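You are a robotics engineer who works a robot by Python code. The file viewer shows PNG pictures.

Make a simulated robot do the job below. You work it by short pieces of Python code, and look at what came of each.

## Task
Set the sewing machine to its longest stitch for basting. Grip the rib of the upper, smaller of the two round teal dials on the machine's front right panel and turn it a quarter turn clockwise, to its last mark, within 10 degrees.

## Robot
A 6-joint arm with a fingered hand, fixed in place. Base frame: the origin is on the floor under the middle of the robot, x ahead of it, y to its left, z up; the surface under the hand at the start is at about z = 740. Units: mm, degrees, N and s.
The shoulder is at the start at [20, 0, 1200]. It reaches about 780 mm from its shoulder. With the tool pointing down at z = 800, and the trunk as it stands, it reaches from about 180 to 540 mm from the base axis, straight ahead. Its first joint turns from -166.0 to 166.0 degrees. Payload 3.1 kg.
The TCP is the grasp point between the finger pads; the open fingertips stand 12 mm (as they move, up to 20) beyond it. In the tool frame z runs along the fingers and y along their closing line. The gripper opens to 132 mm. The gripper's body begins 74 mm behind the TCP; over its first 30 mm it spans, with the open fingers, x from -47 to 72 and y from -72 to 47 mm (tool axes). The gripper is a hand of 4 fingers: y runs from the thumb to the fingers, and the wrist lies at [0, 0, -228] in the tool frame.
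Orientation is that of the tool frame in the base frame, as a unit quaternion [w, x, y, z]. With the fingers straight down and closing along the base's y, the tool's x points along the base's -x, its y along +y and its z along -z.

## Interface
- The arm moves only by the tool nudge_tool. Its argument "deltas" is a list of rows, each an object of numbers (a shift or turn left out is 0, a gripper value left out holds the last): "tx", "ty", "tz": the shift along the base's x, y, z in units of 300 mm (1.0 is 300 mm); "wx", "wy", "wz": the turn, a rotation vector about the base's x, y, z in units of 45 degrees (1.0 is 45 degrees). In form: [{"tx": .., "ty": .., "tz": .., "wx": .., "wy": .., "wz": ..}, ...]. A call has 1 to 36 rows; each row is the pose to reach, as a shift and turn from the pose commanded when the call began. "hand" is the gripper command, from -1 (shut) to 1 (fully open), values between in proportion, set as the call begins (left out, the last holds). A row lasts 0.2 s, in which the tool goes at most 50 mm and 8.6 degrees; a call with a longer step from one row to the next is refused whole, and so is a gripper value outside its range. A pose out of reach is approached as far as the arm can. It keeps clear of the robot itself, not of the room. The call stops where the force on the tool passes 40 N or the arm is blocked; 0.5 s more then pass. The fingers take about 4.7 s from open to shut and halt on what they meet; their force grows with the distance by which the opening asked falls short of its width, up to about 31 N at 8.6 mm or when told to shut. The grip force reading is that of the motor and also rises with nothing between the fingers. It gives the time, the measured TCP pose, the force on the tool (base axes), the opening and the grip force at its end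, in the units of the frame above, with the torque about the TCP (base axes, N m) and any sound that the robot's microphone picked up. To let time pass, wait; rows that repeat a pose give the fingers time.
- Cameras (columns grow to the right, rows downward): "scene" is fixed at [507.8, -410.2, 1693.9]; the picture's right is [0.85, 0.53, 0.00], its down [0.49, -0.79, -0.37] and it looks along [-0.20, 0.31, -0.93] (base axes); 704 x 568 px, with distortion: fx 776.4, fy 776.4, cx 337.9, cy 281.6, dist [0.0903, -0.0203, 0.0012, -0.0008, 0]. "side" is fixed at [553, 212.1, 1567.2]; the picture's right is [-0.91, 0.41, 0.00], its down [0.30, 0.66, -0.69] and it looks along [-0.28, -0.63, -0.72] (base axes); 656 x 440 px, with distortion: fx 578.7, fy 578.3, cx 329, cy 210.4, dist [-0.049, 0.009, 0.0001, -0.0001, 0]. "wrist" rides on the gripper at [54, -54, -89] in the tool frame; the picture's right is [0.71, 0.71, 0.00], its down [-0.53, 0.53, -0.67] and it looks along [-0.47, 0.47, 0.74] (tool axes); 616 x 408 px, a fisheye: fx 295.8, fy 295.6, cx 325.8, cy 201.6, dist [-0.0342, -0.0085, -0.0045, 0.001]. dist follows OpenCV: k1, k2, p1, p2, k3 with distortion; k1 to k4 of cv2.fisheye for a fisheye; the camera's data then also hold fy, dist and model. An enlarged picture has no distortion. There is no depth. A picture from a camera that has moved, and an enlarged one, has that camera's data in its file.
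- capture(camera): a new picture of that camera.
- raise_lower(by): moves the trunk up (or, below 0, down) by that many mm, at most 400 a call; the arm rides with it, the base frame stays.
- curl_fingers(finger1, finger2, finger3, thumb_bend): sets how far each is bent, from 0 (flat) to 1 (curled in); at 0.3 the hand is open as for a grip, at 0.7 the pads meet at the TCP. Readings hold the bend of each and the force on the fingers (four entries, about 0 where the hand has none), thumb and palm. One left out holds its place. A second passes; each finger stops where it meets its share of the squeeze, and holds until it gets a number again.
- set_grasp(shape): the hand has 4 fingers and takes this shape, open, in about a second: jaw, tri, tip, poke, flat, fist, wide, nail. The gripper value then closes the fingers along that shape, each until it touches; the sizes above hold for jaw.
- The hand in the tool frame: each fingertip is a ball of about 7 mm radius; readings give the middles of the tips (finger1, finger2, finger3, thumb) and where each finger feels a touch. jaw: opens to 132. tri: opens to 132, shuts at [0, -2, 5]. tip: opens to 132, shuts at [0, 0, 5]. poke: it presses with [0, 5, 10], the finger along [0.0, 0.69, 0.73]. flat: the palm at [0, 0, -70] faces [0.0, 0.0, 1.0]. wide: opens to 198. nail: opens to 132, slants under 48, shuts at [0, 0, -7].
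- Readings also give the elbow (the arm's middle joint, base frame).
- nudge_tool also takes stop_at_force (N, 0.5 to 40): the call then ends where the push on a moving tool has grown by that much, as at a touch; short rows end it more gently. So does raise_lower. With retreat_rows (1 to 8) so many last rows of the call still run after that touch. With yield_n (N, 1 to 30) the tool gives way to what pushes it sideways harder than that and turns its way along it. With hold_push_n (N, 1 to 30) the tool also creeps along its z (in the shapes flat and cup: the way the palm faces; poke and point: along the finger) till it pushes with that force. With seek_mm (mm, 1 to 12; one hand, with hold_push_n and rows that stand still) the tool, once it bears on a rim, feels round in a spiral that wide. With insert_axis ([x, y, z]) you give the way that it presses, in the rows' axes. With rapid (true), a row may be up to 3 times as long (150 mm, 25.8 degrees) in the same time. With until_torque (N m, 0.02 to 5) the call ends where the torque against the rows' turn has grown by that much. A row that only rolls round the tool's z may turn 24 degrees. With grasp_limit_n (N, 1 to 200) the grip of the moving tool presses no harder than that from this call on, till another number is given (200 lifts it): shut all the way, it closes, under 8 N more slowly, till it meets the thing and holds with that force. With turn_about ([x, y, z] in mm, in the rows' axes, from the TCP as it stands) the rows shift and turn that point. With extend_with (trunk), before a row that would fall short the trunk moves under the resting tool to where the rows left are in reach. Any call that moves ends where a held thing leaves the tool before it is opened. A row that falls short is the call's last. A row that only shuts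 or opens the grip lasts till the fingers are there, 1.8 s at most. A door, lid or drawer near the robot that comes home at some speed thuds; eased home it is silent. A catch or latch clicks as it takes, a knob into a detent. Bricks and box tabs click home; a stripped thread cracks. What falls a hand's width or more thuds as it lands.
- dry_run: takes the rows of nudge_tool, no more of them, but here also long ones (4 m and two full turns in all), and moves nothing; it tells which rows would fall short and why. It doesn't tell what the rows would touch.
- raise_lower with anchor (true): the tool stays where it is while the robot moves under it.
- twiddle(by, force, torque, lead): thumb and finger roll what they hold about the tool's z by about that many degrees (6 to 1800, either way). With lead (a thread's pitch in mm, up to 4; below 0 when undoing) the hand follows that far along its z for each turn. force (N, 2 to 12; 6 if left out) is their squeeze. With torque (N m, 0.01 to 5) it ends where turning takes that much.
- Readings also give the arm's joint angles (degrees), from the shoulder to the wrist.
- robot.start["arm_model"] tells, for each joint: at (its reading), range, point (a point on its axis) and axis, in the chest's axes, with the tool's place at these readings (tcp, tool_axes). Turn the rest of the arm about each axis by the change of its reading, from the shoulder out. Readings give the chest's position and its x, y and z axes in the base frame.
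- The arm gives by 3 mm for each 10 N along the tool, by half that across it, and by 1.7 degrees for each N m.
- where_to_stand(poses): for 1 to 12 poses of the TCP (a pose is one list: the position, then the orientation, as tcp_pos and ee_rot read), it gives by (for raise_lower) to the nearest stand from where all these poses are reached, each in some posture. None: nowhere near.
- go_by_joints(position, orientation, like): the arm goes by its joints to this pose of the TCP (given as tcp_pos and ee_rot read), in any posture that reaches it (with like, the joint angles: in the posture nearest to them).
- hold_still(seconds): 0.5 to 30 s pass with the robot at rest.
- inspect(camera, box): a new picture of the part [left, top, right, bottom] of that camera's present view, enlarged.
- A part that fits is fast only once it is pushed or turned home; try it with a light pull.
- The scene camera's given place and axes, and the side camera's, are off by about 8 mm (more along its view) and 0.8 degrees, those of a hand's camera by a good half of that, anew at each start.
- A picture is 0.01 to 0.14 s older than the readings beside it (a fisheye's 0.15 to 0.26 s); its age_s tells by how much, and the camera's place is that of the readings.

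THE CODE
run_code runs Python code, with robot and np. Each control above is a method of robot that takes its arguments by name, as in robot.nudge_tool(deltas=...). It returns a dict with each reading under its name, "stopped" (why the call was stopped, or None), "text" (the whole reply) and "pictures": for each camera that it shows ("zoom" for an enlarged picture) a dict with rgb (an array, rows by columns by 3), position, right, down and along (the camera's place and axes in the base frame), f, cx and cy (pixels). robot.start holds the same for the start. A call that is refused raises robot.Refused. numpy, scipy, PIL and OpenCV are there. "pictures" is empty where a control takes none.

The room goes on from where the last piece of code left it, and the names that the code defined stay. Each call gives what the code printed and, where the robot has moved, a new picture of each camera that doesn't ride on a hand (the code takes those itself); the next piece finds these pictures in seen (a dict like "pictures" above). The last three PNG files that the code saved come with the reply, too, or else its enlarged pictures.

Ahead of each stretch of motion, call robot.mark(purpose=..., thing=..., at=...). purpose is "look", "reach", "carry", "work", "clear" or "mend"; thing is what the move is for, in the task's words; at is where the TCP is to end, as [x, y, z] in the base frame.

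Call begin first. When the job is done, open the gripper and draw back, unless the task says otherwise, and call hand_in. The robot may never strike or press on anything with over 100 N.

Request:
begin()

```text
The code runs in /workdir/runs/start0.
t: 0.0
tcp_pos: [377.3, -193.2, 1141.5]
ee_rot: [-0.001, 0.0, 1.0, 0.0]
contact_force: [0.4, -0.4, -0.9]
moment: [0.03, 0.01, -0.01]
width: 132.0
grasp_force: 0.0
shape: jaw
bend: [0.3, 0.3, 0.3, 0.3]
finger forces: [0.0, 0.0, 0.0, 0.0, 0.0, 0.0]
fingertips: [[71.8, -0.6, 5.0], [-0.5, 72.2, 5.0], [-71.8, 0.3, 5.3], [0.3, -73.0, 5.1]]
joint angles: [28.7, 23.7, 0.0, 87.7, 0.0, 68.6, -118.7]
elbow: [141.4, -69.4, 1437.5]
trunk travel left (down, up): [-324.0, 61.0]
chest position: [0.8, 1.4, 1199.0]
chest axes: [[1.0, -0.0002, -0.001], [0.0002, 1.0, -0.0002], [0.001, 0.0002, 1.0]]
at 0 s; pictures: scene, side
```

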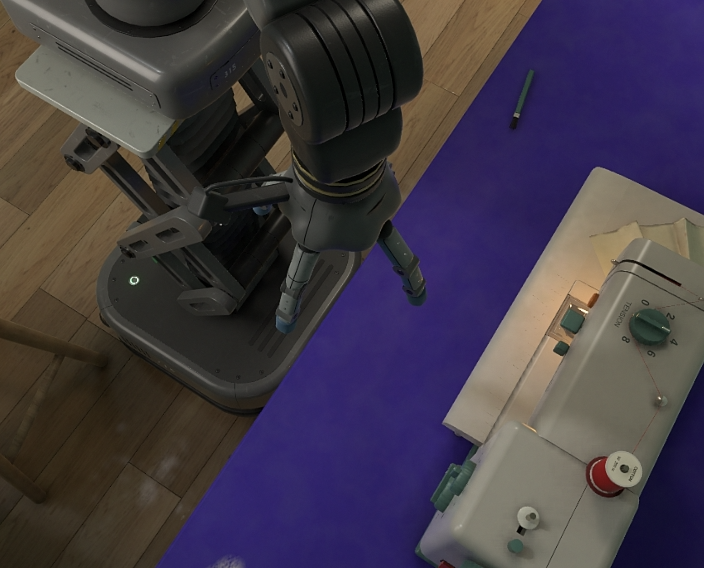

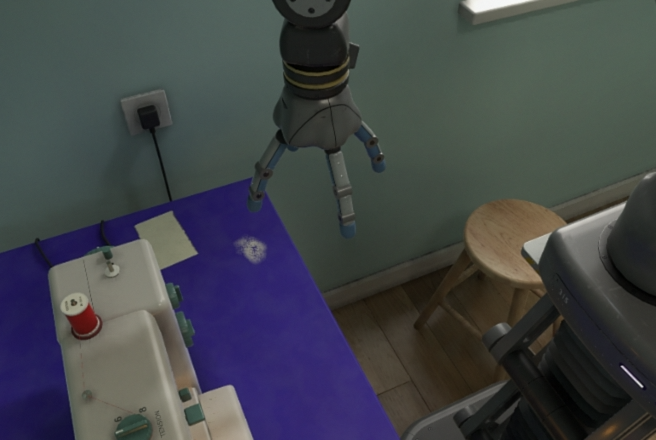

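```python
import numpy as np, cv2
from PIL import Image
print({k:v for k,v in robot.start.items() if k not in('pictures','text')})
r=robot.capture(camera='wrist'); w0=r['pictures']['wrist']
print({k:v for k,v in w0.items() if k!='rgb'})
Image.fromarray(w0['rgb']).resize((1232,816),Image.LANCZOS).save('w0.png')
r=robot.inspect(camera='scene',box=[400,430,540,568]); z1=r['pictures']['zoom']; Image.fromarray(z1['rgb']).save('z1.png')
print({k:v for k,v in z1.items() if k!='rgb'})
r=robot.inspect(camera='side',box=[130,265,240,365]); z2=r['pictures']['zoom']; Image.fromarray(z2['rgb']).save('z2.png')
print({k:v for k,v in z2.items() if k!='rgb'})
```

```text
{'stopped': None, 't': 0.0, 'tcp_pos': [377.3, -193.2, 1141.5], 'ee_rot': [-0.001, 0.0, 1.0, 0.0], 'contact_force': [0.4, -0.4, -0.9], 'moment': [0.03, 0.01, -0.01], 'width': 132.0, 'grasp_force': 0.0, 'shape': 'jaw', 'bend': [0.3, 0.3, 0.3, 0.3], 'finger forces': [0.0, 0.0, 0.0, 0.0, 0.0, 0.0], 'fingertips': [[71.8, -0.6, 5.0], [-0.5, 72.2, 5.0], [-71.8, 0.3, 5.3], [0.3, -73.0, 5.1]], 'joint angles': [28.7, 23.7, 0.0, 87.7, 0.0, 68.6, -118.7], 'elbow': [141.4, -69.4, 1437.5], 'trunk travel left (down, up)': [-324.0, 61.0], 'chest position': [0.8, 1.4, 1199.0], 'chest axes': [[1.0, -0.0002, -0.001], [0.0002, 1.0, -0.0002], [0.001, 0.0002, 1.0]], 'arm_model': {'at': [28.69, 23.75, 0.0, 87.67, -0.01, 68.59, -118.67], 'range': [[-164.0, 164.0], [-84.0, 118.0], [0.0, 0.0], [2.0, 147.0], [-164.0, 164.0], [-115.0, 115.0], [-172.0, 172.0]], 'point': [[18.9, -0.3, -150.4], [18.8, -0.3, 0.7], [47.8, -16.2, 76.2], [142.6, -68.2, 238.7], [224.0, -112.8, 238.5], [374.2, -194.9, 171.5], [374.2, -194.9, 101.5]], 'axis': [[0.001, 0.0002, -1.0], [0.4801, 0.8772, 0.0007], [0.0, 0.0, 0.0], [0.4801, 0.8772, 0.0007], [0.817, -0.4469, -0.3644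], [0.4801, 0.8772, 0.0006], [0.0009, 0.0002, -1.0]], 'slides': [False, False, False, False, False, False, False], 'tcp': [374.4, -194.9, -56.4], 'tool_axes': [[-1.0, 0.0003, -0.0009], [0.0003, 1.0, 0.0002], [0.0009, 0.0002, -1.0]]}}
{'position': array([ 322.4, -248.3, 1230.5]), 'right': array([-0.7069,  0.7073,  0.0009]), 'down': array([0.5278, 0.5266, 0.6665]), 'along': array([ 0.4709,  0.4717, -0.7455]), 'f': 295.8, 'cx': 325.8, 'cy': 201.6, 'fy': 295.6, 'dist': array([-0.0342, -0.0085, -0.0045,  0.001 ]), 'model': 'fisheye', 'age_s': 0.193}
{'position': array([ 507.8, -410.2, 1693.9]), 'right': array([0.8463, 0.5326, 0.    ]), 'down': array([ 0.4949, -0.7864, -0.3697]), 'along': array([-0.1969,  0.3129, -0.9292]), 'f': 3258.5, 'cx': -197.5, 'cy': -616.8, 'age_s': 0.015}
{'position': array([ 553. ,  212.1, 1567.2]), 'right': array([-0.9115,  0.4114,  0.    ]), 'down': array([ 0.2967,  0.6573, -0.6927]), 'along': array([-0.285 , -0.6314, -0.7212]), 'f': 2533.3, 'cx': 962.5, 'cy': -239.6, 'age_s': 0.025}
at 0 s; pictures: w0.png, z1.png, z2.png
```

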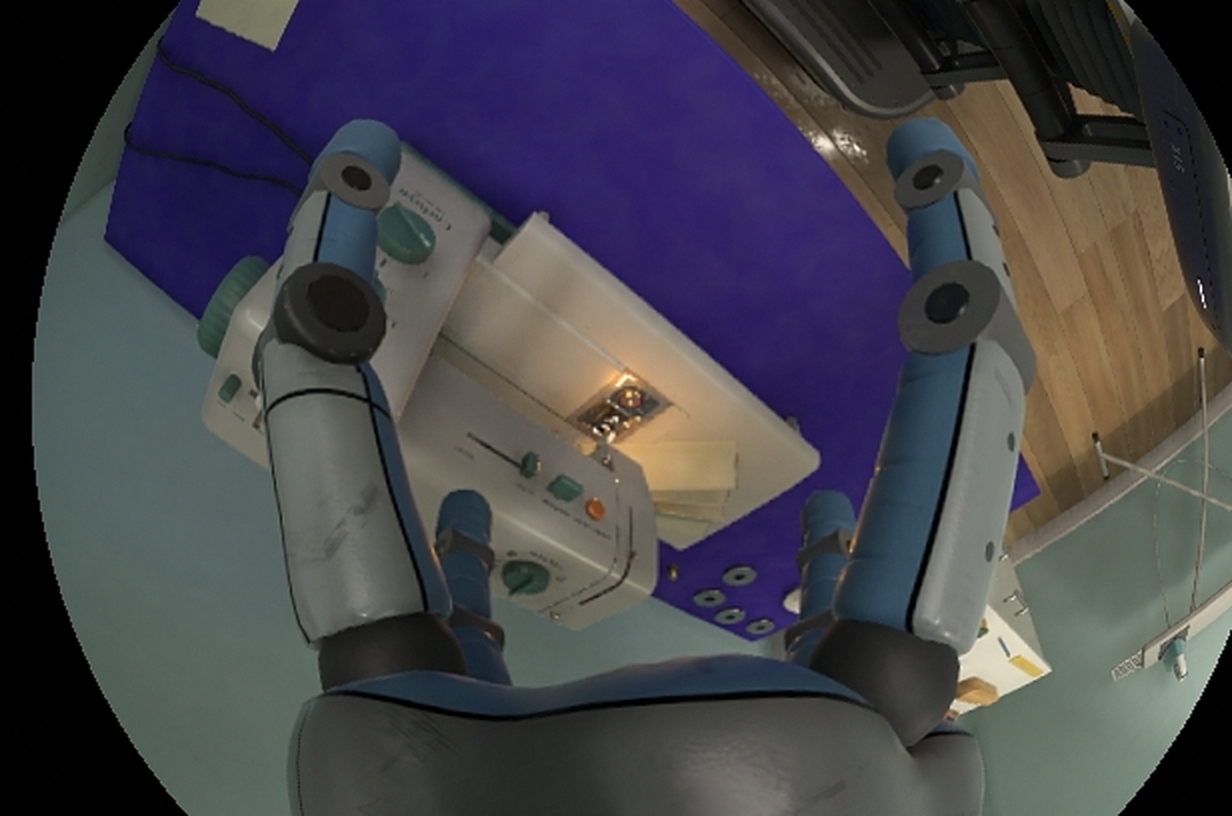

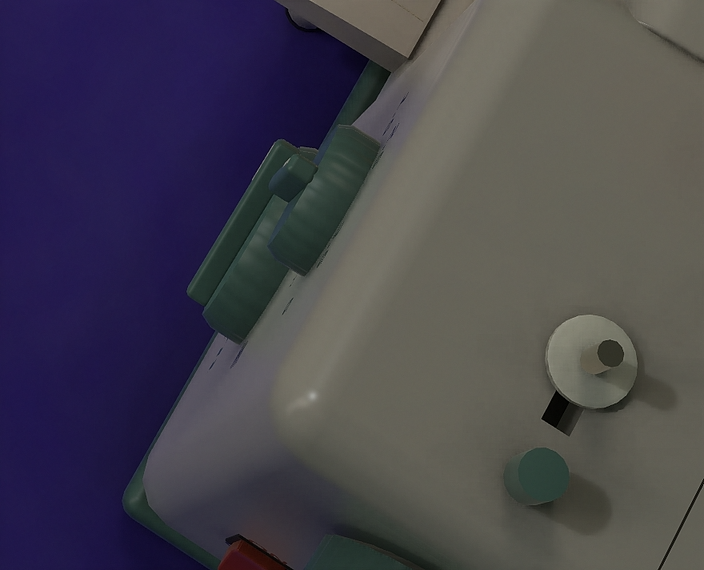

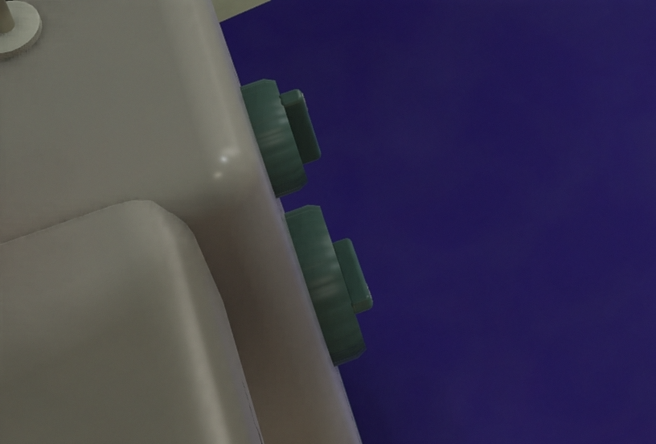

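```python
def ray(p,u,v):
    if p.get('model')=='fisheye':
        K=np.array([[p['f'],0,p['cx']],[0,p['fy'],p['cy']],[0,0,1.]])
        x,y=cv2.fisheye.undistortPoints(np.array([[[u,v]]],float),K,np.array(p['dist'],float))[0,0]
    elif 'dist' in p:
        K=np.array([[p['f'],0,p['cx']],[0,p['fy'],p['cy']],[0,0,1.]])
        x,y=cv2.undistortPoints(np.array([[[u,v]]],float),K,np.array(p['dist'],float))[0,0]
    else:
        x,y=(u-p['cx'])/p['f'],(v-p['cy'])/p['f']
    d=np.array(p['along'])+x*np.array(p['right'])+y*np.array(p['down'])
    return np.array(p['position'],float),d/np.linalg.norm(d)
def proj(p,X):
    X=np.atleast_2d(np.array(X,float))-np.array(p['position'])
    c=np.stack([X@p['right'],X@p['down'],X@p['along']],1)
    if p.get('model')=='fisheye':
        r=np.hypot(c[:,0],c[:,1]); th=np.arctan2(r,c[:,2]); k=p['dist']
        td=th*(1+k[0]*th**2+k[1]*th**4+k[2]*th**6+k[3]*th**8)
        return np.stack([p['cx']+p['f']*td*c[:,0]/r,p['cy']+p['fy']*td*c[:,1]/r],1)
    if 'dist' in p:
        K=np.array([[p['f'],0,p['cx']],[0,p['fy'],p['cy']],[0,0,1.]])
        return cv2.projectPoints(c,np.zeros(3),np.zeros(3),K,np.array(p['dist'],float))[0][:,0]
    return np.stack([p['cx']+p['f']*c[:,0]/c[:,2],p['cy']+p['f']*c[:,1]/c[:,2]],1)
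def tri(*rs):
    A=np.zeros((3,3));b=np.zeros(3)
    for o,d in rs:
        M=np.eye(3)-np.outer(d,d);A+=M;b+=M@o
    X=np.linalg.solve(A,b)
    return X.round(1),[round(float(np.linalg.norm(np.cross(X-o,d))),1) for o,d in rs]
r=robot.inspect(camera='scene',box=[420,445,500,520]); z3=r['pictures']['zoom']; Image.fromarray(z3['rgb']).save('z1.png')
r=robot.inspect(camera='side',box=[145,275,215,355]); z4=r['pictures']['zoom']; Image.fromarray(z4['rgb']).save('z2.png')
r=robot.inspect(camera='wrist',box=[150,70,270,200]); z5=r['pictures']['zoom']; Image.fromarray(z5['rgb']).save('z3.png')
for z in (z3,z4,z5): print(z['rgb'].shape,{k:v for k,v in z.items() if k!='rgb'})
print(tri(ray(z1,290,170),ray(z2,300,92)))
print(tri(ray(z1,590,362),ray(z2,5,25)))
```

```text
(570, 704, 3) {'position': array([ 507.8, -410.2, 1693.9]), 'right': array([0.8463, 0.5326, 0.    ]), 'down': array([ 0.4949, -0.7864, -0.3697]), 'along': array([-0.1969,  0.3129, -0.9292]), 'f': 5978.8, 'cx': -581.0, 'cy': -1248.0, 'age_s': 0.015}
(444, 656, 3) {'position': array([ 553. ,  212.1, 1567.2]), 'right': array([-0.9115,  0.4114,  0.    ]), 'down': array([ 0.2967,  0.6573, -0.6927]), 'along': array([-0.285 , -0.6314, -0.7212]), 'f': 3169.4, 'cx': 1148.7, 'cy': -354.9, 'age_s': 0.025}
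(616, 616, 3) {'position': array([ 322.4, -248.3, 1230.5]), 'right': array([-0.7069,  0.7073,  0.0009]), 'down': array([0.5278, 0.5266, 0.6665]), 'along': array([ 0.4709,  0.4717, -0.7455]), 'f': 1080.4, 'cx': 822.3, 'cy': 618.8, 'age_s': 0.193}
(array([ 545. , -266.6,  971.7]), [2.3, 2.3])
(array([ 611.6, -278.1, 1025. ]), [3.2, 3.2])
at 0 s; pictures: z1.png, z2.png, z3.png
```

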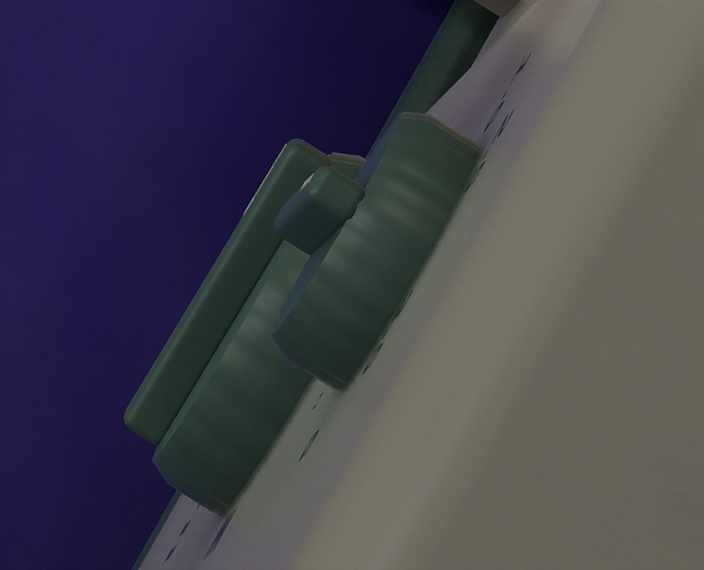

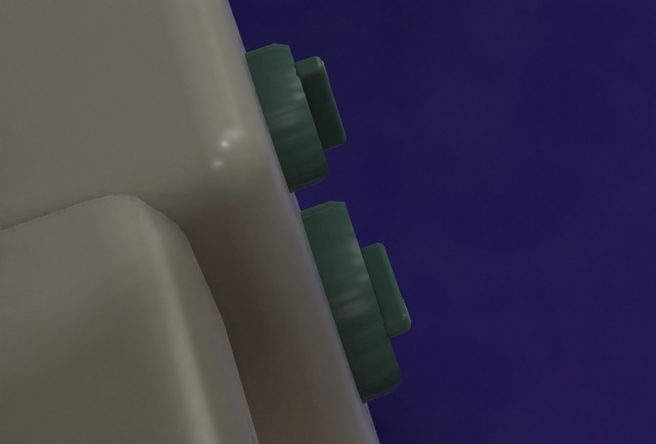

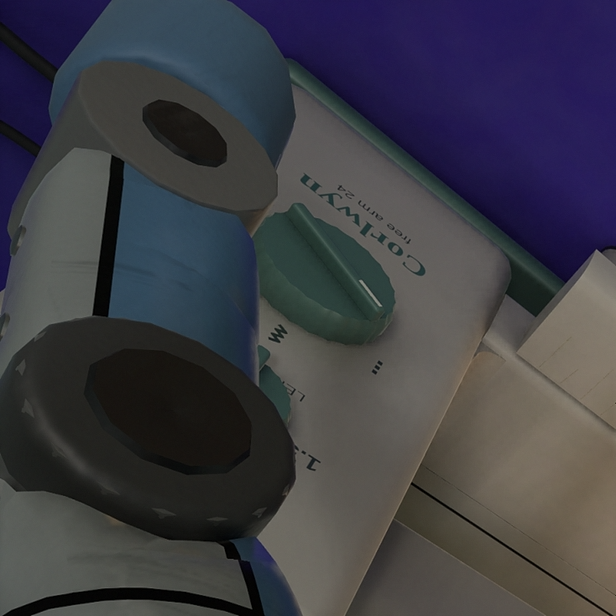

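```python
sc=robot.start['pictures']['scene']; sd=robot.start['pictures']['side']
def onz(p,u,v,z):
    o,d=ray(p,u,v); return o+d*(z-o[2])/d[2]
print('rib top outer',tri(ray(z3,316,180),ray(z4,319,58)))
print('rib bottom outer',tri(ray(z3,280,224),ray(z4,345,138)))
print('lower rib +y end',tri(ray(z3,292,142),ray(z4,410,325),ray(z5,380,312)))
print('lower rib -y end',tri(ray(z3,126,420),ray(z4,381,244),ray(z5,296,205)))
print('table corner',tri(ray(sc,443,423),ray(sd,233,385),ray(w0,537/2,213/2)))
for z in (820,830):
    a=onz(sc,443,423,z);b=onz(sc,594,169,z);print(a,b,np.degrees(np.arctan2(*(b-a)[:2])))
    a=onz(w0,537/2,213/2,z);b=onz(w0,818/2,452/2,z);print(a,b,np.degrees(np.arctan2(*(b-a)[:2])))
r=robot.inspect(camera='scene',box=[400,150,704,568]); z6=r['pictures']['zoom']; Image.fromarray(z6['rgb']).save('z1.png')
r=robot.inspect(camera='side',box=[30,220,270,440]); z7=r['pictures']['zoom']; Image.fromarray(z7['rgb']).save('z2.png')
r=robot.inspect(camera='wrist',box=[170,60,430,320]); z8=r['pictures']['zoom']; Image.fromarray(z8['rgb']).save('z3.png')
```

```text
rib top outer (array([ 544.7, -265.3,  974.1]), [2.7, 2.7])
rib bottom outer (array([ 544.8, -265.8,  941.6]), [2.4, 2.4])
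lower rib +y end (array([ 543.5, -241.7,  891.6]), [4.9, 2.9, 5.2])
lower rib -y end (array([ 543.4, -281.2,  870.6]), [5.0, 3.7, 6.1])
table corner (array([ 514.4, -191.1,  810.1]), [4.2, 4.9, 7.6])
[ 513.78889235 -197.74631271  820.        ] [516.15783509 188.16190702 820.        ] 0.3517124260125854
[ 506.60873237 -185.71366635  820.        ] [507.56198436 182.29202971 820.        ] 0.1484139893475766
[ 513.72036171 -200.17741109  830.        ] [516.06219675 181.31487753 830.        ] 0.35171242601258995
[ 502.12130893 -187.23830298  830.        ] [503.05133919 171.8025771  830.        ] 0.1484139893475763
at 0 s; pictures: z1.png, z2.png, z3.png
```

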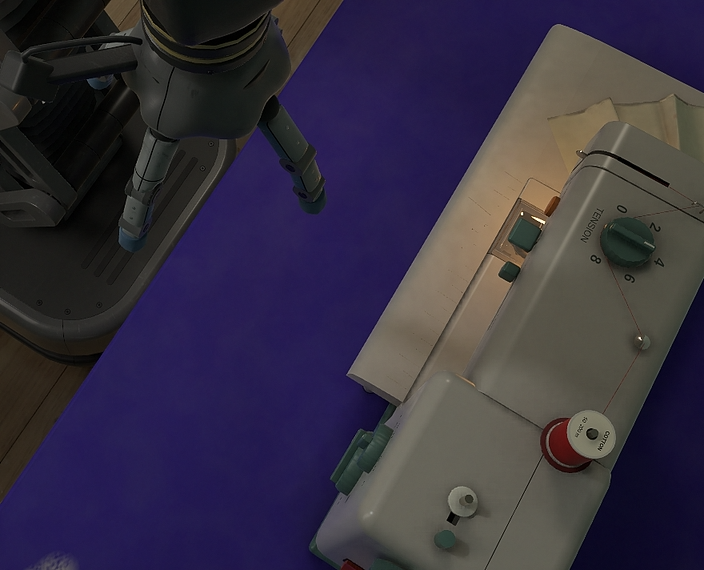

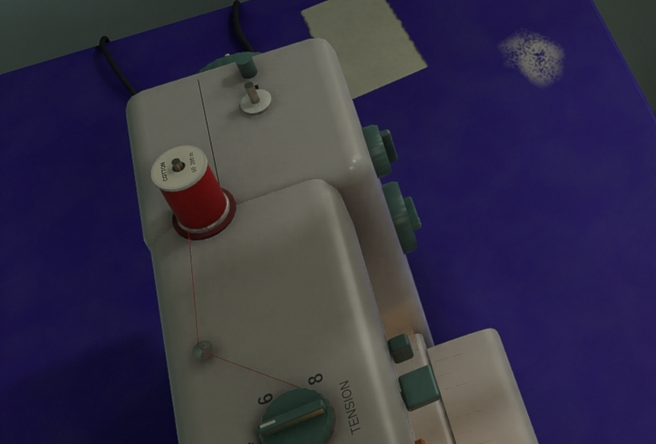

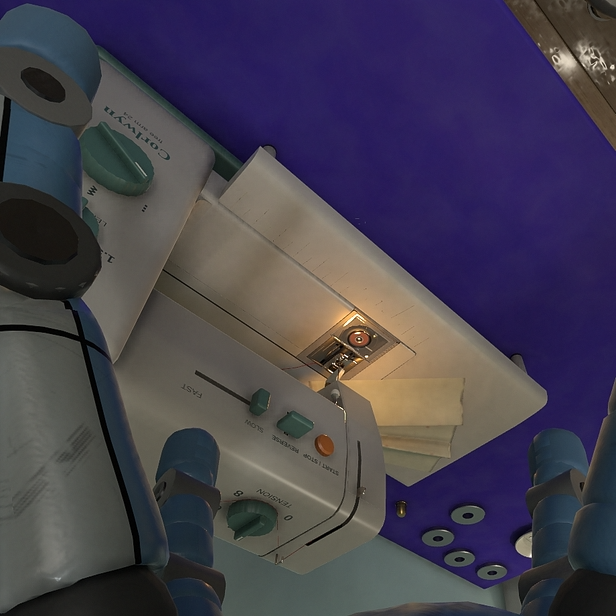

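```python
from scipy.spatial.transform import Rotation as Rot, Slerp
from scipy.optimize import least_squares
am=robot.start['arm_model']; chest=np.array(robot.start['chest position'])
def fk(q):
    p=np.array(am['tcp'],float); R=np.array(am['tool_axes'],float).T
    for i in range(6,-1,-1):
        ax=np.array(am['axis'][i],float)
        if np.linalg.norm(ax)<.5: continue
        Q=Rot.from_rotvec(ax/np.linalg.norm(ax)*np.radians(q[i]-am['at'][i])).as_matrix()
        c=np.array(am['point'][i]); p=c+Q@(p-c); R=Q@R
    return p+chest,R
def ik(p,R,q0):
    def f(q):
        pp,RR=fk(q); return np.r_[pp-p,200*Rot.from_matrix(RR@R.T).as_rotvec(),1e-3*(q-q0)]
    s=least_squares(f,np.array(q0,float)); return s.x,np.linalg.norm(s.fun[:6])
def Rphi(phi):
    c,s=np.cos(np.radians(phi)),np.sin(np.radians(phi))
    return np.array([[0,c,s],[0,-s,c],[1,0,0]]).T
def q2R(q): return Rot.from_quat([q[1],q[2],q[3],q[0]]).as_matrix()
def R2q(R):
    x,y,z,w=Rot.from_matrix(R).as_quat(); return [w,x,y,z]
p0=np.array(robot.start['tcp_pos']);R0=q2R(robot.start['ee_rot'])
def row(dp,rv): 
    return dict(tx=float(dp[0]/300),ty=float(dp[1]/300),tz=float(dp[2]/300),wx=float(rv[0]/45),wy=float(rv[1]/45),wz=float(rv[2]/45))
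np.set_printoptions(suppress=True,precision=2,linewidth=150)
pre=np.array([480,-265,958.])
for phi in (-225,-135,-45,45):
    q=np.array(am['at']); rv=Rot.from_matrix(Rphi(phi)@R0.T).as_rotvec()
    print('phi',phi,'turn',np.degrees(np.linalg.norm(rv)))
    for i,s in enumerate(np.linspace(0,1,21)[1:]):
        q,e=ik(p0+s*(pre-p0),Rot.from_rotvec(s*rv).as_matrix()@R0,q)
        if i%4==3: print('  ',q.round(0),round(e,1))
    q,e=ik(np.array([537,-265,958.]),Rphi(phi),q);print(' grip',q.round(0),round(e,1))
    for d in (30,60,90): q,e=ik(np.array([537,-265,958.]),Rphi(phi+d),q)
    print(' turned',q.round(0),round(e,1))
```

```text
phi -225 turn 148.6325099326051
   [  22.   19.    0.  107.  -20.   38. -118.] 0.0
   [  21.   22.    0.  124. -109.   18.  -50.] 0.0
   [  26.   38.    0.  131. -172.   51.  -13.] 0.0
   [  38.   60.    0.  120. -200.   78.  -26.] 0.0
   [  49.   79.    0.   92. -229.   84.  -38.] 0.0
 grip [  43.   82.    0.   80. -224.   77.  -32.] 0.0
 turned [  43.   82.    0.   80. -224.   77.   58.] 0.0
phi -135 turn 98.51994674022231
   [  31.   19.   -0.  106.    6.   37. -132.] 0.0
   [  35.   22.   -0.  120.   74.   12. -210.] 0.0
   [  40.   35.    0.  125.  139.   38. -288.] 0.0
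   [  46.   56.    0.  115.  138.   66. -303.] 0.0
   [  49.   79.    0.   92.  131.   84. -308.] 0.0
 grip [  43.   82.    0.   80.  136.   77. -302.] 0.0
 turned [  43.   82.    0.   80.  136.   77. -212.] 0.0
phi -45 turn 98.51994674022227
   [  37.   24.   -0.   99.   20.   49. -132.] 0.0
   [  44.   29.    0.  108.   57.   38. -164.] 0.0
   [  49.   41.   -0.  111.   97.   46. -201.] 0.0
   [  51.   58.    0.  107.  118.   65. -217.] 0.0
   [  49.   79.    0.   92.  131.   84. -218.] 0.0
 grip [  43.   82.   -0.   80.  136.   77. -212.] 0.0
 turned [  43.   82.   -0.   80.  136.   77. -122.] 0.0
phi 45 turn 148.6325099326051
   [  40.   33.   -0.   84.   23.   67. -120.] 0.0
   [  49.   43.   -0.   85.   48.   66. -123.] 0.0
   [  54.   54.   -0.   89.   74.   67. -128.] 0.0
   [  55.   66.    0.   92.  101.   73. -132.] 0.0
   [  49.   79.    0.   92.  131.   84. -128.] 0.0
 grip [  43.   82.   -0.   80.  136.   77. -122.] 0.0
 turned [ 43.  82.  -0.  80. 136.  77. -32.] 0.0
at 0 s; pictures: none, as the robot has not moved
```

```python
def prof(n,a=.25):
    t=(np.arange(n)+.5)/n; v=np.minimum(1,np.minimum(t,1-t)/a); s=np.cumsum(v); return s/s[-1]
def path(pa,Ra,pb,Rb,n,a=.25):
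    rv=np.degrees(Rot.from_matrix(Rb@Ra.T).as_rotvec()); dp=np.array(pb,float)-pa
    return [row(s*dp,s*rv) for s in prof(n,a)]
pre=np.array([490,-264,958.])
rows=path(p0,R0,pre,Rphi(45),24,.2)
print(robot.dry_run(deltas=rows)['text'])
g=np.array([537,-264,958.])
print(robot.where_to_stand(poses=[list(g)+R2q(Rphi(p)) for p in (45,90,135)])['text'])
```

```text
every row is in reach
fingertips at the last pose, as now bent (base frame): [[493.0, -214.0, 1010.0], [493.0, -316.0, 1010.0], [493.0, -316.0, 908.0], [493.0, -214.0, 908.0]]
by: -100.0
at 0 s; pictures: scene, side
```

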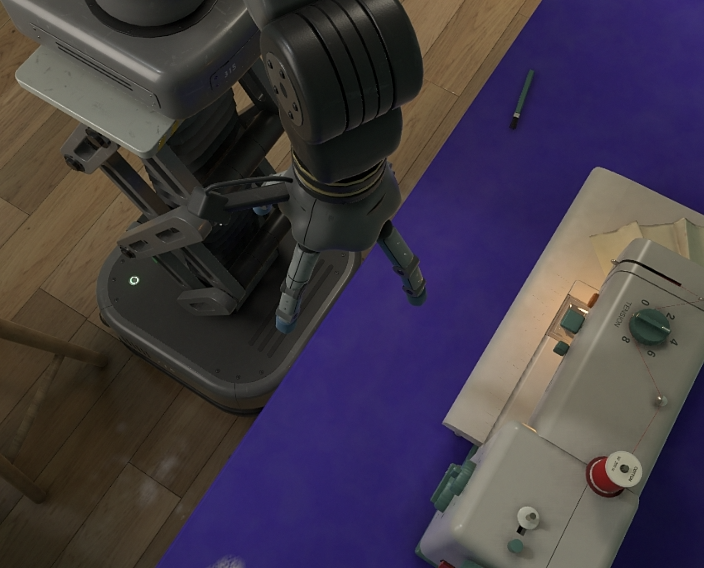

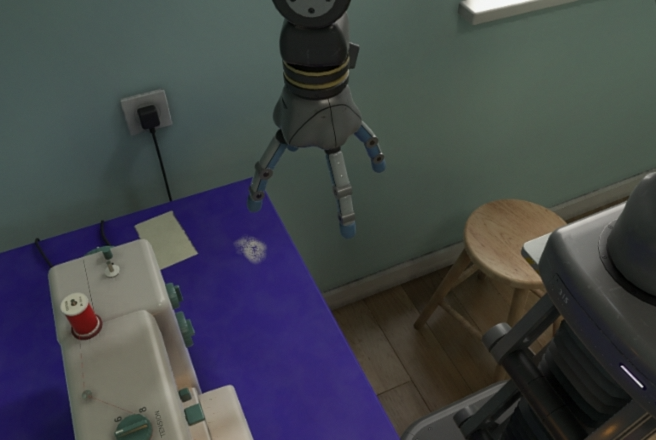

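```python
def rel(p,R): return row(np.array(p)-p0,np.degrees(Rot.from_matrix(R@R0.T).as_rotvec()))
rr=rows+[rel(g,Rphi(45))]+[rel(g,Rphi(a)) for a in (60,75,90,105,120,135,145)]+[rel([460,-264,958],Rphi(135))]
print(robot.dry_run(deltas=rr)['text'])
for p in (45,90,135): print(p,robot.where_to_stand(poses=[list(g)+R2q(Rphi(p))])['text'])
print(robot.where_to_stand(poses=[list(pre)+R2q(Rphi(45))])['text'])
print(robot.where_to_stand(poses=[list(p0)+R2q(R0)])['text'])
# fingertip check of the fixed cameras
def tips(r): return np.array(r['tcp_pos'])+np.array(r['fingertips'])@q2R(r['ee_rot']).T
def draw(p,pts,name,rad=7,extra=None):
    im=np.ascontiguousarray(p['rgb']).copy()
    im=(255*(im/255.)**0.7).astype(np.uint8)
    for X in pts:
        d=X-p['position'];d/=np.linalg.norm(d);a=np.cross(d,[0.3,0.5,.1]);a/=np.linalg.norm(a);b=np.cross(d,a)
        t=np.linspace(0,2*np.pi,25)[:-1,None]
        for u,v in proj(p,X+rad*(np.cos(t)*a+np.sin(t)*b)): cv2.circle(im,(int(round(u)),int(round(v))),1,(255,255,0),-1)
    if extra is not None:
        for u,v in proj(p,extra): cv2.circle(im,(int(round(u)),int(round(v))),1,(255,0,0),-1)
    Image.fromarray(im).save(name)
c1=robot.inspect(camera='scene',box=[240,180,450,350])['pictures']['zoom'];draw(c1,tips(robot.start),'z1.png')
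c2=robot.inspect(camera='side',box=[230,135,400,250])['pictures']['zoom'];draw(c2,tips(robot.start),'z2.png')
draw(w0,tips(robot.start),'z3.png')
```

```text
would fall short: row 29 (row 29: the arm is stretched; short by 1.0 mm and 293.0 degrees; another posture of the arm reaches the last pose; with extend_with the robot looks for a place from which the rows are in reach)
fingertips at the last pose, as now bent (base frame): [[463.0, -316.0, 1010.0], [463.0, -316.0, 908.0], [463.0, -214.0, 908.0], [463.0, -214.0, 1011.0]]
45 by: -100.0
90 by: -100.0
135 by: -100.0
by: 0.0
by: 0.0
at 0 s; pictures: scene, side, z1.png, z2.png, z3.png
```

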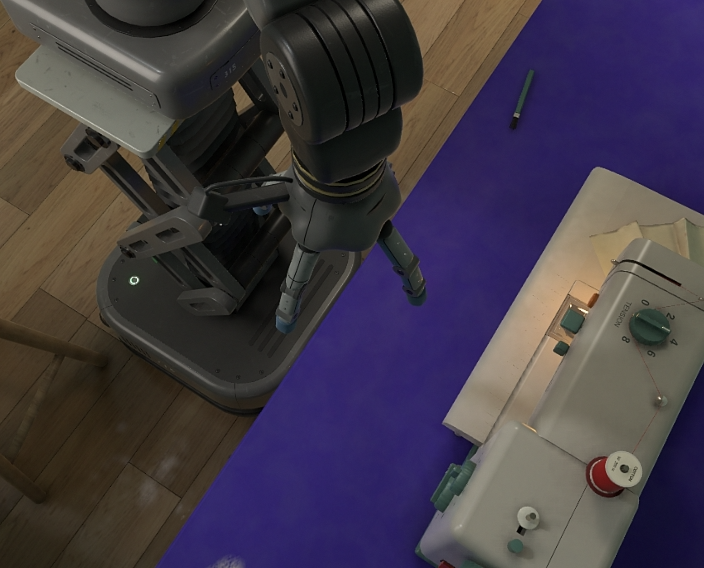

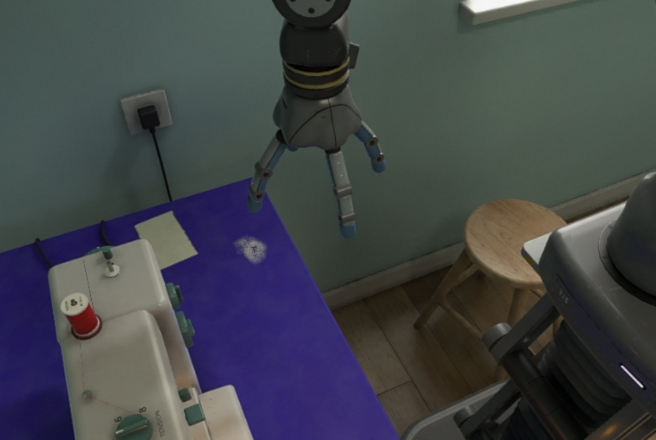

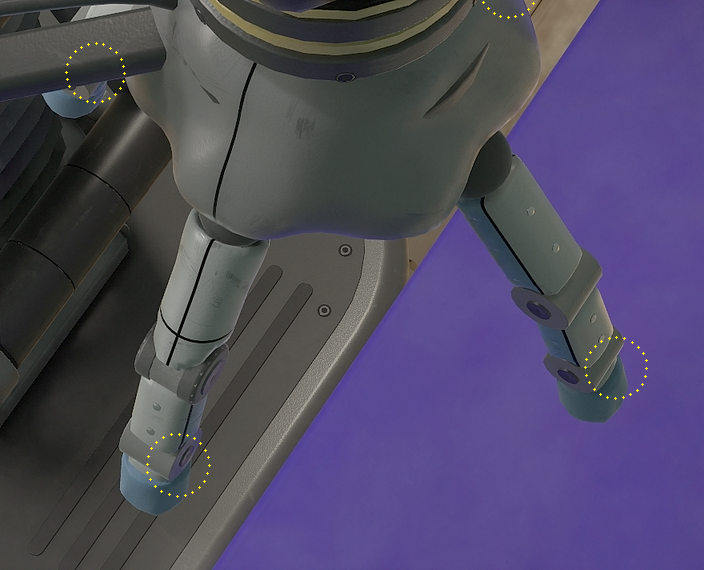

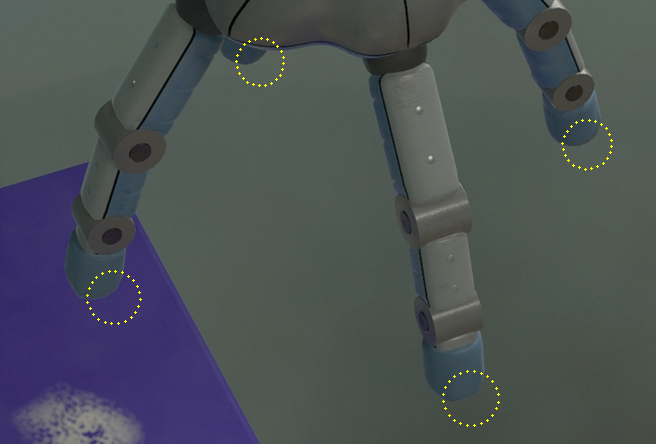

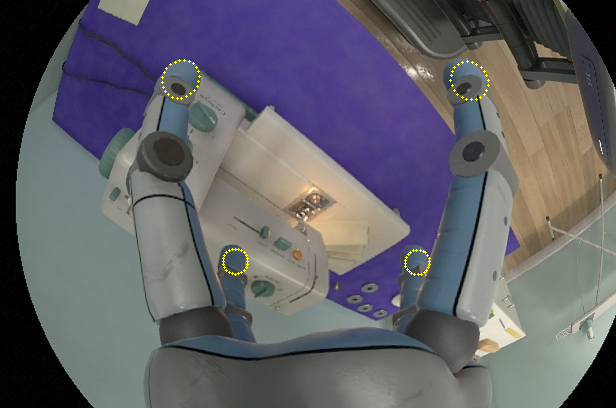

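```python
def unwrap(rr):
    out=[];prev=np.zeros(3)
    for r_ in rr:
        v=np.array([r_['wx'],r_['wy'],r_['wz']])*45;n=np.linalg.norm(v)
        v2=v*(n-360)/n
        if np.linalg.norm(v2-prev)<np.linalg.norm(v-prev): v=v2
        prev=v; out.append({**r_,'wx':v[0]/45,'wy':v[1]/45,'wz':v[2]/45})
    return out
g2=np.array([555,-264,950.])
for gg in (g,g2):
    rr=rows+[rel(gg,Rphi(45))]+[rel(gg,Rphi(a)) for a in (60,75,90,105,120,135,145)]+[rel([460,-264,958],Rphi(135))]
    print(robot.dry_run(deltas=unwrap(rr))['text'])
def corr(p,Q,dp=0):
    q=dict(p)
    for k in('right','down','along'): q[k]=Q@np.array(p[k])
    q['position']=np.array(p['position'])+dp
    return q
T=tips(robot.start);print(proj(c1,T),proj(c2,T))
obs1={0:(74,90),2:(591,390),3:(155,483)}
obs2={0:(572,121),1:(453,374),2:(243,42),3:(94,273)}
pairs=[((316,180),(319,58)),((280,224),(345,138)),((292,142),(410,325)),((126,420),(381,244))]
def f(x):
    Q1=Rot.from_rotvec(np.radians(x[:3])).as_matrix();Q2=Rot.from_rotvec(np.radians(x[6:9])).as_matrix()
    e=[x[:3]/.5,x[3:6]/5,x[6:9]/.5,x[9:12]/5]
    for i,uv in obs1.items(): e.append((proj(corr(c1,Q1,x[3:6]),T[i])[0]-uv)/3)
    for i,uv in obs2.items(): e.append((proj(corr(c2,Q2,x[9:12]),T[i])[0]-uv)/3)
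    for j,(a,b) in enumerate(pairs):
        X=x[12+3*j:15+3*j]
        e+= [(proj(corr(z3,Q1,x[3:6]),X)[0]-a)/5,(proj(corr(z4,Q2,x[9:12]),X)[0]-b)/3]
    return np.concatenate(e)
s=least_squares(f,np.r_[np.zeros(12),[544,-265,950]*4]);print(s.x[:12],s.x[12:].reshape(-1,3),s.cost)
```

```text
every row is in reach
fingertips at the last pose, as now bent (base frame): [[463.0, -316.0, 1010.0], [463.0, -316.0, 908.0], [463.0, -214.0, 908.0], [463.0, -214.0, 1011.0]]
every row is in reach
fingertips at the last pose, as now bent (base frame): [[463.0, -316.0, 1010.0], [463.0, -316.0, 908.0], [463.0, -214.0, 908.0], [463.0, -214.0, 1011.0]]
[[ 95.06  72.5 ]
 [508.83 -11.79]
 [615.77 367.61]
 [177.69 464.6 ]] [[586.85 144.27]
 [470.43 397.96]
 [113.42 297.04]
 [259.89  61.86]]
[  0.45   0.4    0.09   7.67   0.83   3.19  -5.33   6.57  -3.41 105.3   95.84 -13.07] [[ 546.64 -258.08  973.5 ]
 [ 545.29 -258.51  943.  ]
 [ 541.88 -237.51  890.56]
 [ 540.15 -278.32  878.09]] 7305.97397556763
at 0 s; pictures: scene, side
```

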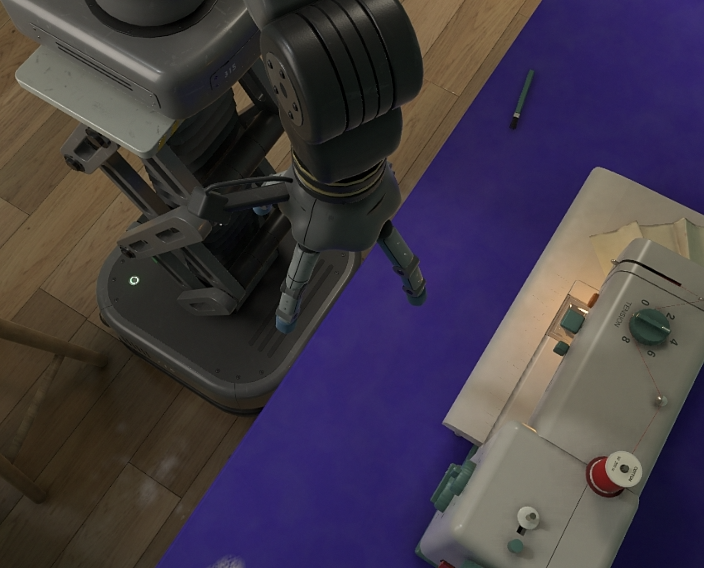

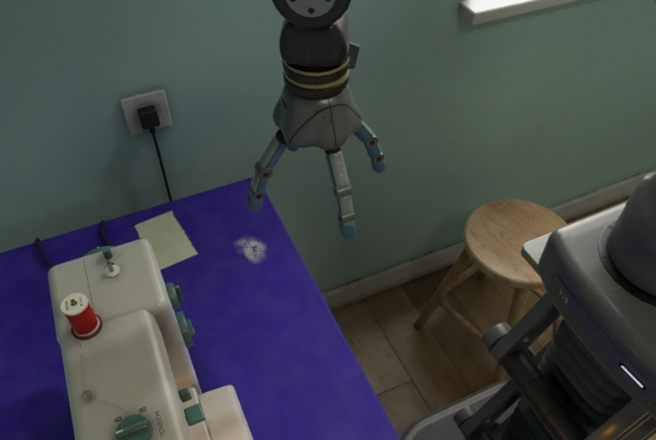

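```python
obs2={0:(572,121),1:(453,374),3:(243,42),2:(94,273)}
s=least_squares(f,np.r_[np.zeros(12),[544,-265,950]*4]);print(s.x[:12],s.x[12:].reshape(-1,3),s.cost)
```

```text
[ 0.37 -0.1   0.15  1.75  3.    0.86  0.24 -0.07 -0.13 -2.17  3.42 -2.9 ] [[ 544.79 -256.75  972.76]
 [ 544.97 -257.1   940.48]
 [ 543.74 -236.39  887.7 ]
 [ 543.83 -276.22  867.61]] 2.4909409476914295
at 0 s; pictures: none, as the robot has not moved
```

```python
pre=np.array([497,-257,957.])
rows=path(p0,R0,pre,Rphi(45),24,.2)
robot.mark(purpose='reach',thing='rib of the upper, smaller teal dial',at=list(pre))
r1=robot.nudge_tool(deltas=rows,hand=2*56/132-1)
print(r1['text'])
w1=robot.capture(camera='wrist')['pictures']['wrist']
Image.fromarray(w1['rgb']).resize((1232,816),Image.LANCZOS).save('w1.png')
u,v=proj(w1,[548,-257,957])[0];print(u,v)
a1=robot.inspect(camera='wrist',box=[int(u-95),int(max(0,v-95)),int(u+95),int(v+95)])['pictures']['zoom']
draw(a1,tips(r1),'z1.png',extra=s.x[12:18].reshape(-1,3))
```

```text
t: 5.7
tcp_pos: [497.6, -259.6, 959.1]
ee_rot: [0.271, 0.654, 0.272, 0.651]
contact_force: [0.8, 0.2, 0.1]
moment: [0.0, -0.03, -0.01]
width: 55.6
grasp_force: 0.1
shape: jaw
bend: [0.53, 0.53, 0.53, 0.53]
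finger forces: [0.0, 0.0, 0.0, 0.1, 0.0, 0.1]
fingertips: [[35.0, 0.0, 4.8], [0.1, 35.1, 4.8], [-35.0, 0.1, 5.2], [-0.3, -35.2, 5.2]]
joint angles: [46.3, 78.6, 0.0, 91.0, 133.2, 82.7, -127.6]
elbow: [211.0, -201.1, 1219.6]
joints allow a turn about the tool's z of: [300.0, -40.0]
trunk travel left (down, up): [-324.0, 61.0]
chest position: [0.9, 0.9, 1199.0]
chest axes: [[1.0, 0.0, -0.0011], [0.0, 1.0, 0.0002], [0.0011, -0.0002, 1.0]]
322.70337634883737 130.60488604879995
at 6 s; pictures: scene, side, w1.png, z1.png
```

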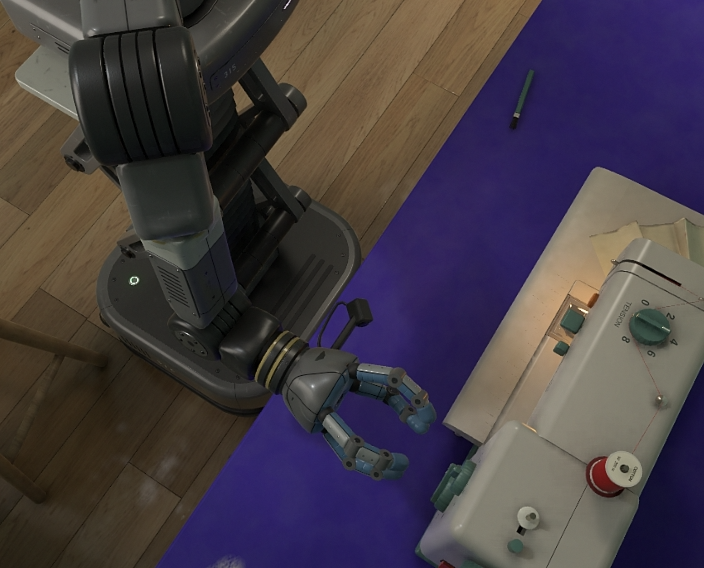

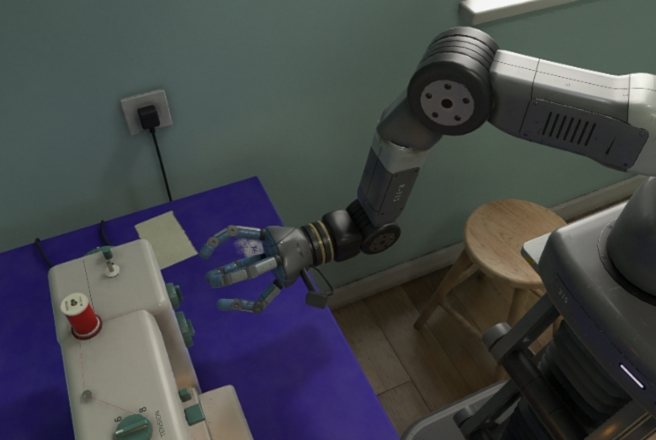

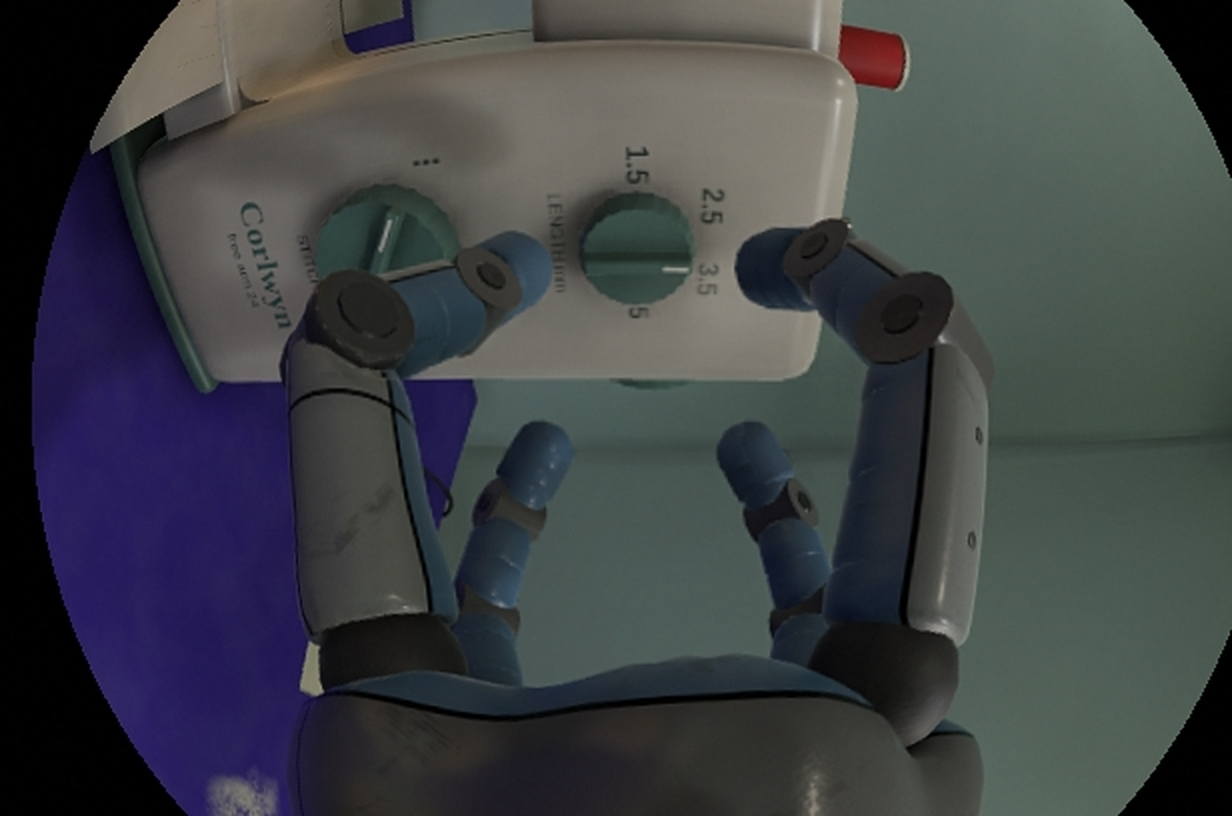

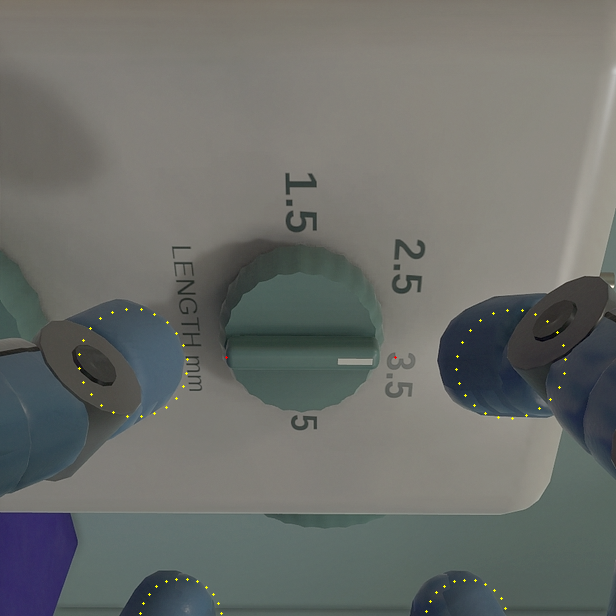

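```python
b1=robot.inspect(camera='scene',box=[365,395,505,520])['pictures']['zoom']
b2=robot.inspect(camera='side',box=[150,225,270,325])['pictures']['zoom']
b3=robot.inspect(camera='wrist',box=[225,70,425,270])['pictures']['zoom']
x=s.x;Q1=Rot.from_rotvec(np.radians(x[:3])).as_matrix();Q2=Rot.from_rotvec(np.radians(x[6:9])).as_matrix()
draw(corr(b1,Q1,x[3:6]),tips(r1),'z1.png',extra=x[12:].reshape(-1,3))
draw(corr(b2,Q2,x[9:12]),tips(r1),'z2.png',extra=x[12:].reshape(-1,3))
draw(b3,tips(r1),'z3.png',extra=x[12:].reshape(-1,3))
print(proj(corr(b1,Q1,x[3:6]),tips(r1)),proj(corr(b2,Q2,x[9:12]),tips(r1)),proj(b3,tips(r1)))
print({k:v for k,v in b3.items() if k!='rgb'});print({k:v for k,v in a1.items() if k!='rgb'})
R1=q2R(r1['ee_rot']);print(R1, (b3['position']-r1['tcp_pos'])@R1,(w0['position']-p0)@R0)
```

```text
[[320.63 117.53]
 [194.57 329.78]
 [175.81 367.82]
 [294.52 167.81]] [[347.87 251.57]
 [299.08 126.55]
 [323.65 228.61]
 [371.25 352.37]] [[499.27 230.03]
 [455.41 485.74]
 [169.9  484.39]
 [122.83 229.14]]
{'position': array([ 407.4, -181.9,  959.1]), 'right': array([0., 0., 1.]), 'down': array([-0.67, -0.74,  0.01]), 'along': array([ 0.74, -0.67, -0.  ]), 'f': 802.3, 'cx': 310.6, 'cy': 411.8, 'age_s': 0.181}
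{'position': array([ 407.4, -181.9,  959.1]), 'right': array([0., 0., 1.]), 'down': array([-0.67, -0.74,  0.01]), 'along': array([ 0.74, -0.67, -0.  ]), 'f': 801.8, 'cx': 321.3, 'cy': 545.9, 'age_s': 0.181}
[[ 0.    0.    1.  ]
 [ 0.71 -0.7  -0.  ]
 [ 0.7   0.71 -0.  ]] [ 54.81 -55.03 -90.22] [ 55.08 -55.1  -88.89]
at 6 s; pictures: z1.png, z2.png, z3.png
```

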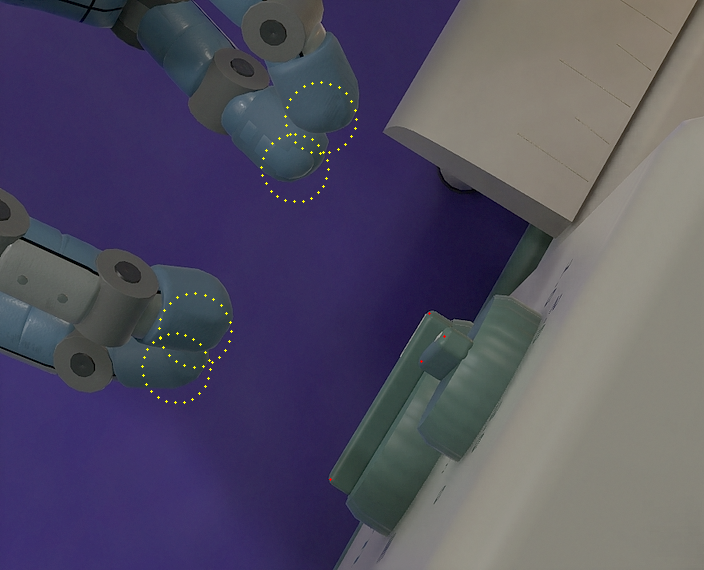

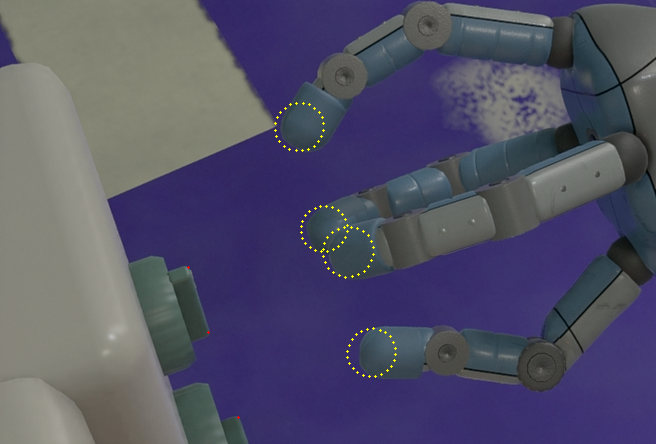

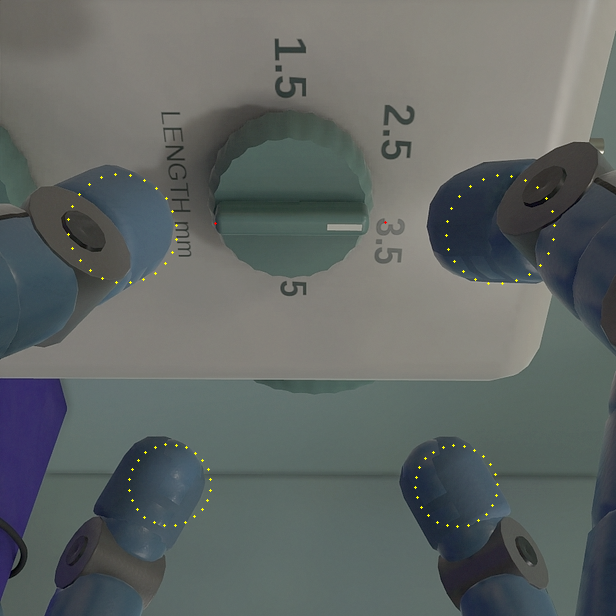

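```python
robot.mark(purpose='reach',thing='rib of the upper, smaller teal dial',at=[539,-259.6,957])
d=np.array([32,0,-2.1])
r2=robot.nudge_tool(deltas=[row(k*d,np.zeros(3)) for k in prof(7,.3)],hand=2*21/132-1)
print(r2['text'])
def look(r):
    global b1,b2,b3
    b1=robot.inspect(camera='scene',box=[400,425,505,520])['pictures']['zoom']
    b2=robot.inspect(camera='side',box=[150,255,240,330])['pictures']['zoom']
    b3=robot.inspect(camera='wrist',box=[245,90,405,250])['pictures']['zoom']
    draw(corr(b1,Q1,x[3:6]),[],'z1.png')
    draw(corr(b2,Q2,x[9:12]),[],'z2.png')
    draw(b3,[],'z3.png')
    print(proj(corr(b1,Q1,x[3:6]),tips(r)),proj(corr(b2,Q2,x[9:12]),tips(r)),proj(b3,tips(r)))
    print({k:v for k,v in b3.items() if k!='rgb'})
b3_1=b3
look(r2)
```

```text
t: 7.4
tcp_pos: [526.9, -258.7, 957.1]
ee_rot: [0.271, 0.654, 0.272, 0.651]
contact_force: [0.8, 0.2, -0.1]
moment: [0.02, 0.0, 0.01]
width: 21.5
grasp_force: 0.0
shape: jaw
bend: [0.64, 0.64, 0.64, 0.64]
finger forces: [0.1, 0.0, 0.1, 0.0, 0.0, 0.0]
fingertips: [[17.2, -0.1, 4.3], [-0.1, 16.6, 4.8], [-17.1, -0.1, 5.7], [0.3, -17.1, 4.9]]
joint angles: [42.9, 80.9, 0.0, 84.0, 136.0, 78.8, -124.7]
elbow: [220.7, -187.9, 1209.5]
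joints allow a turn about the tool's z of: [290.0, -40.0]
trunk travel left (down, up): [-324.0, 61.0]
chest position: [1.0, 0.9, 1199.0]
chest axes: [[1.0, 0.0, -0.0012], [0.0, 1.0, 0.0002], [0.0012, -0.0002, 1.0]]
[[320.68 159.26]
 [245.18 296.95]
 [230.34 323.59]
 [302.87 187.27]] [[307.03 203.92]
 [276.18 123.74]
 [291.41 188.55]
 [323.64 269.08]] [[428.81 304.78]
 [410.5  464.02]
 [217.59 460.13]
 [206.12 300.95]]
{'position': array([ 438.2, -181.8,  956.9]), 'right': array([0.01, 0.  , 1.  ]), 'down': array([-0.67, -0.74,  0.01]), 'along': array([ 0.74, -0.67, -0.  ]), 'f': 1046.2, 'cx': 311.0, 'cy': 433.9, 'age_s': 0.198}
at 7 s; pictures: scene, side, z1.png, z2.png, z3.png
```

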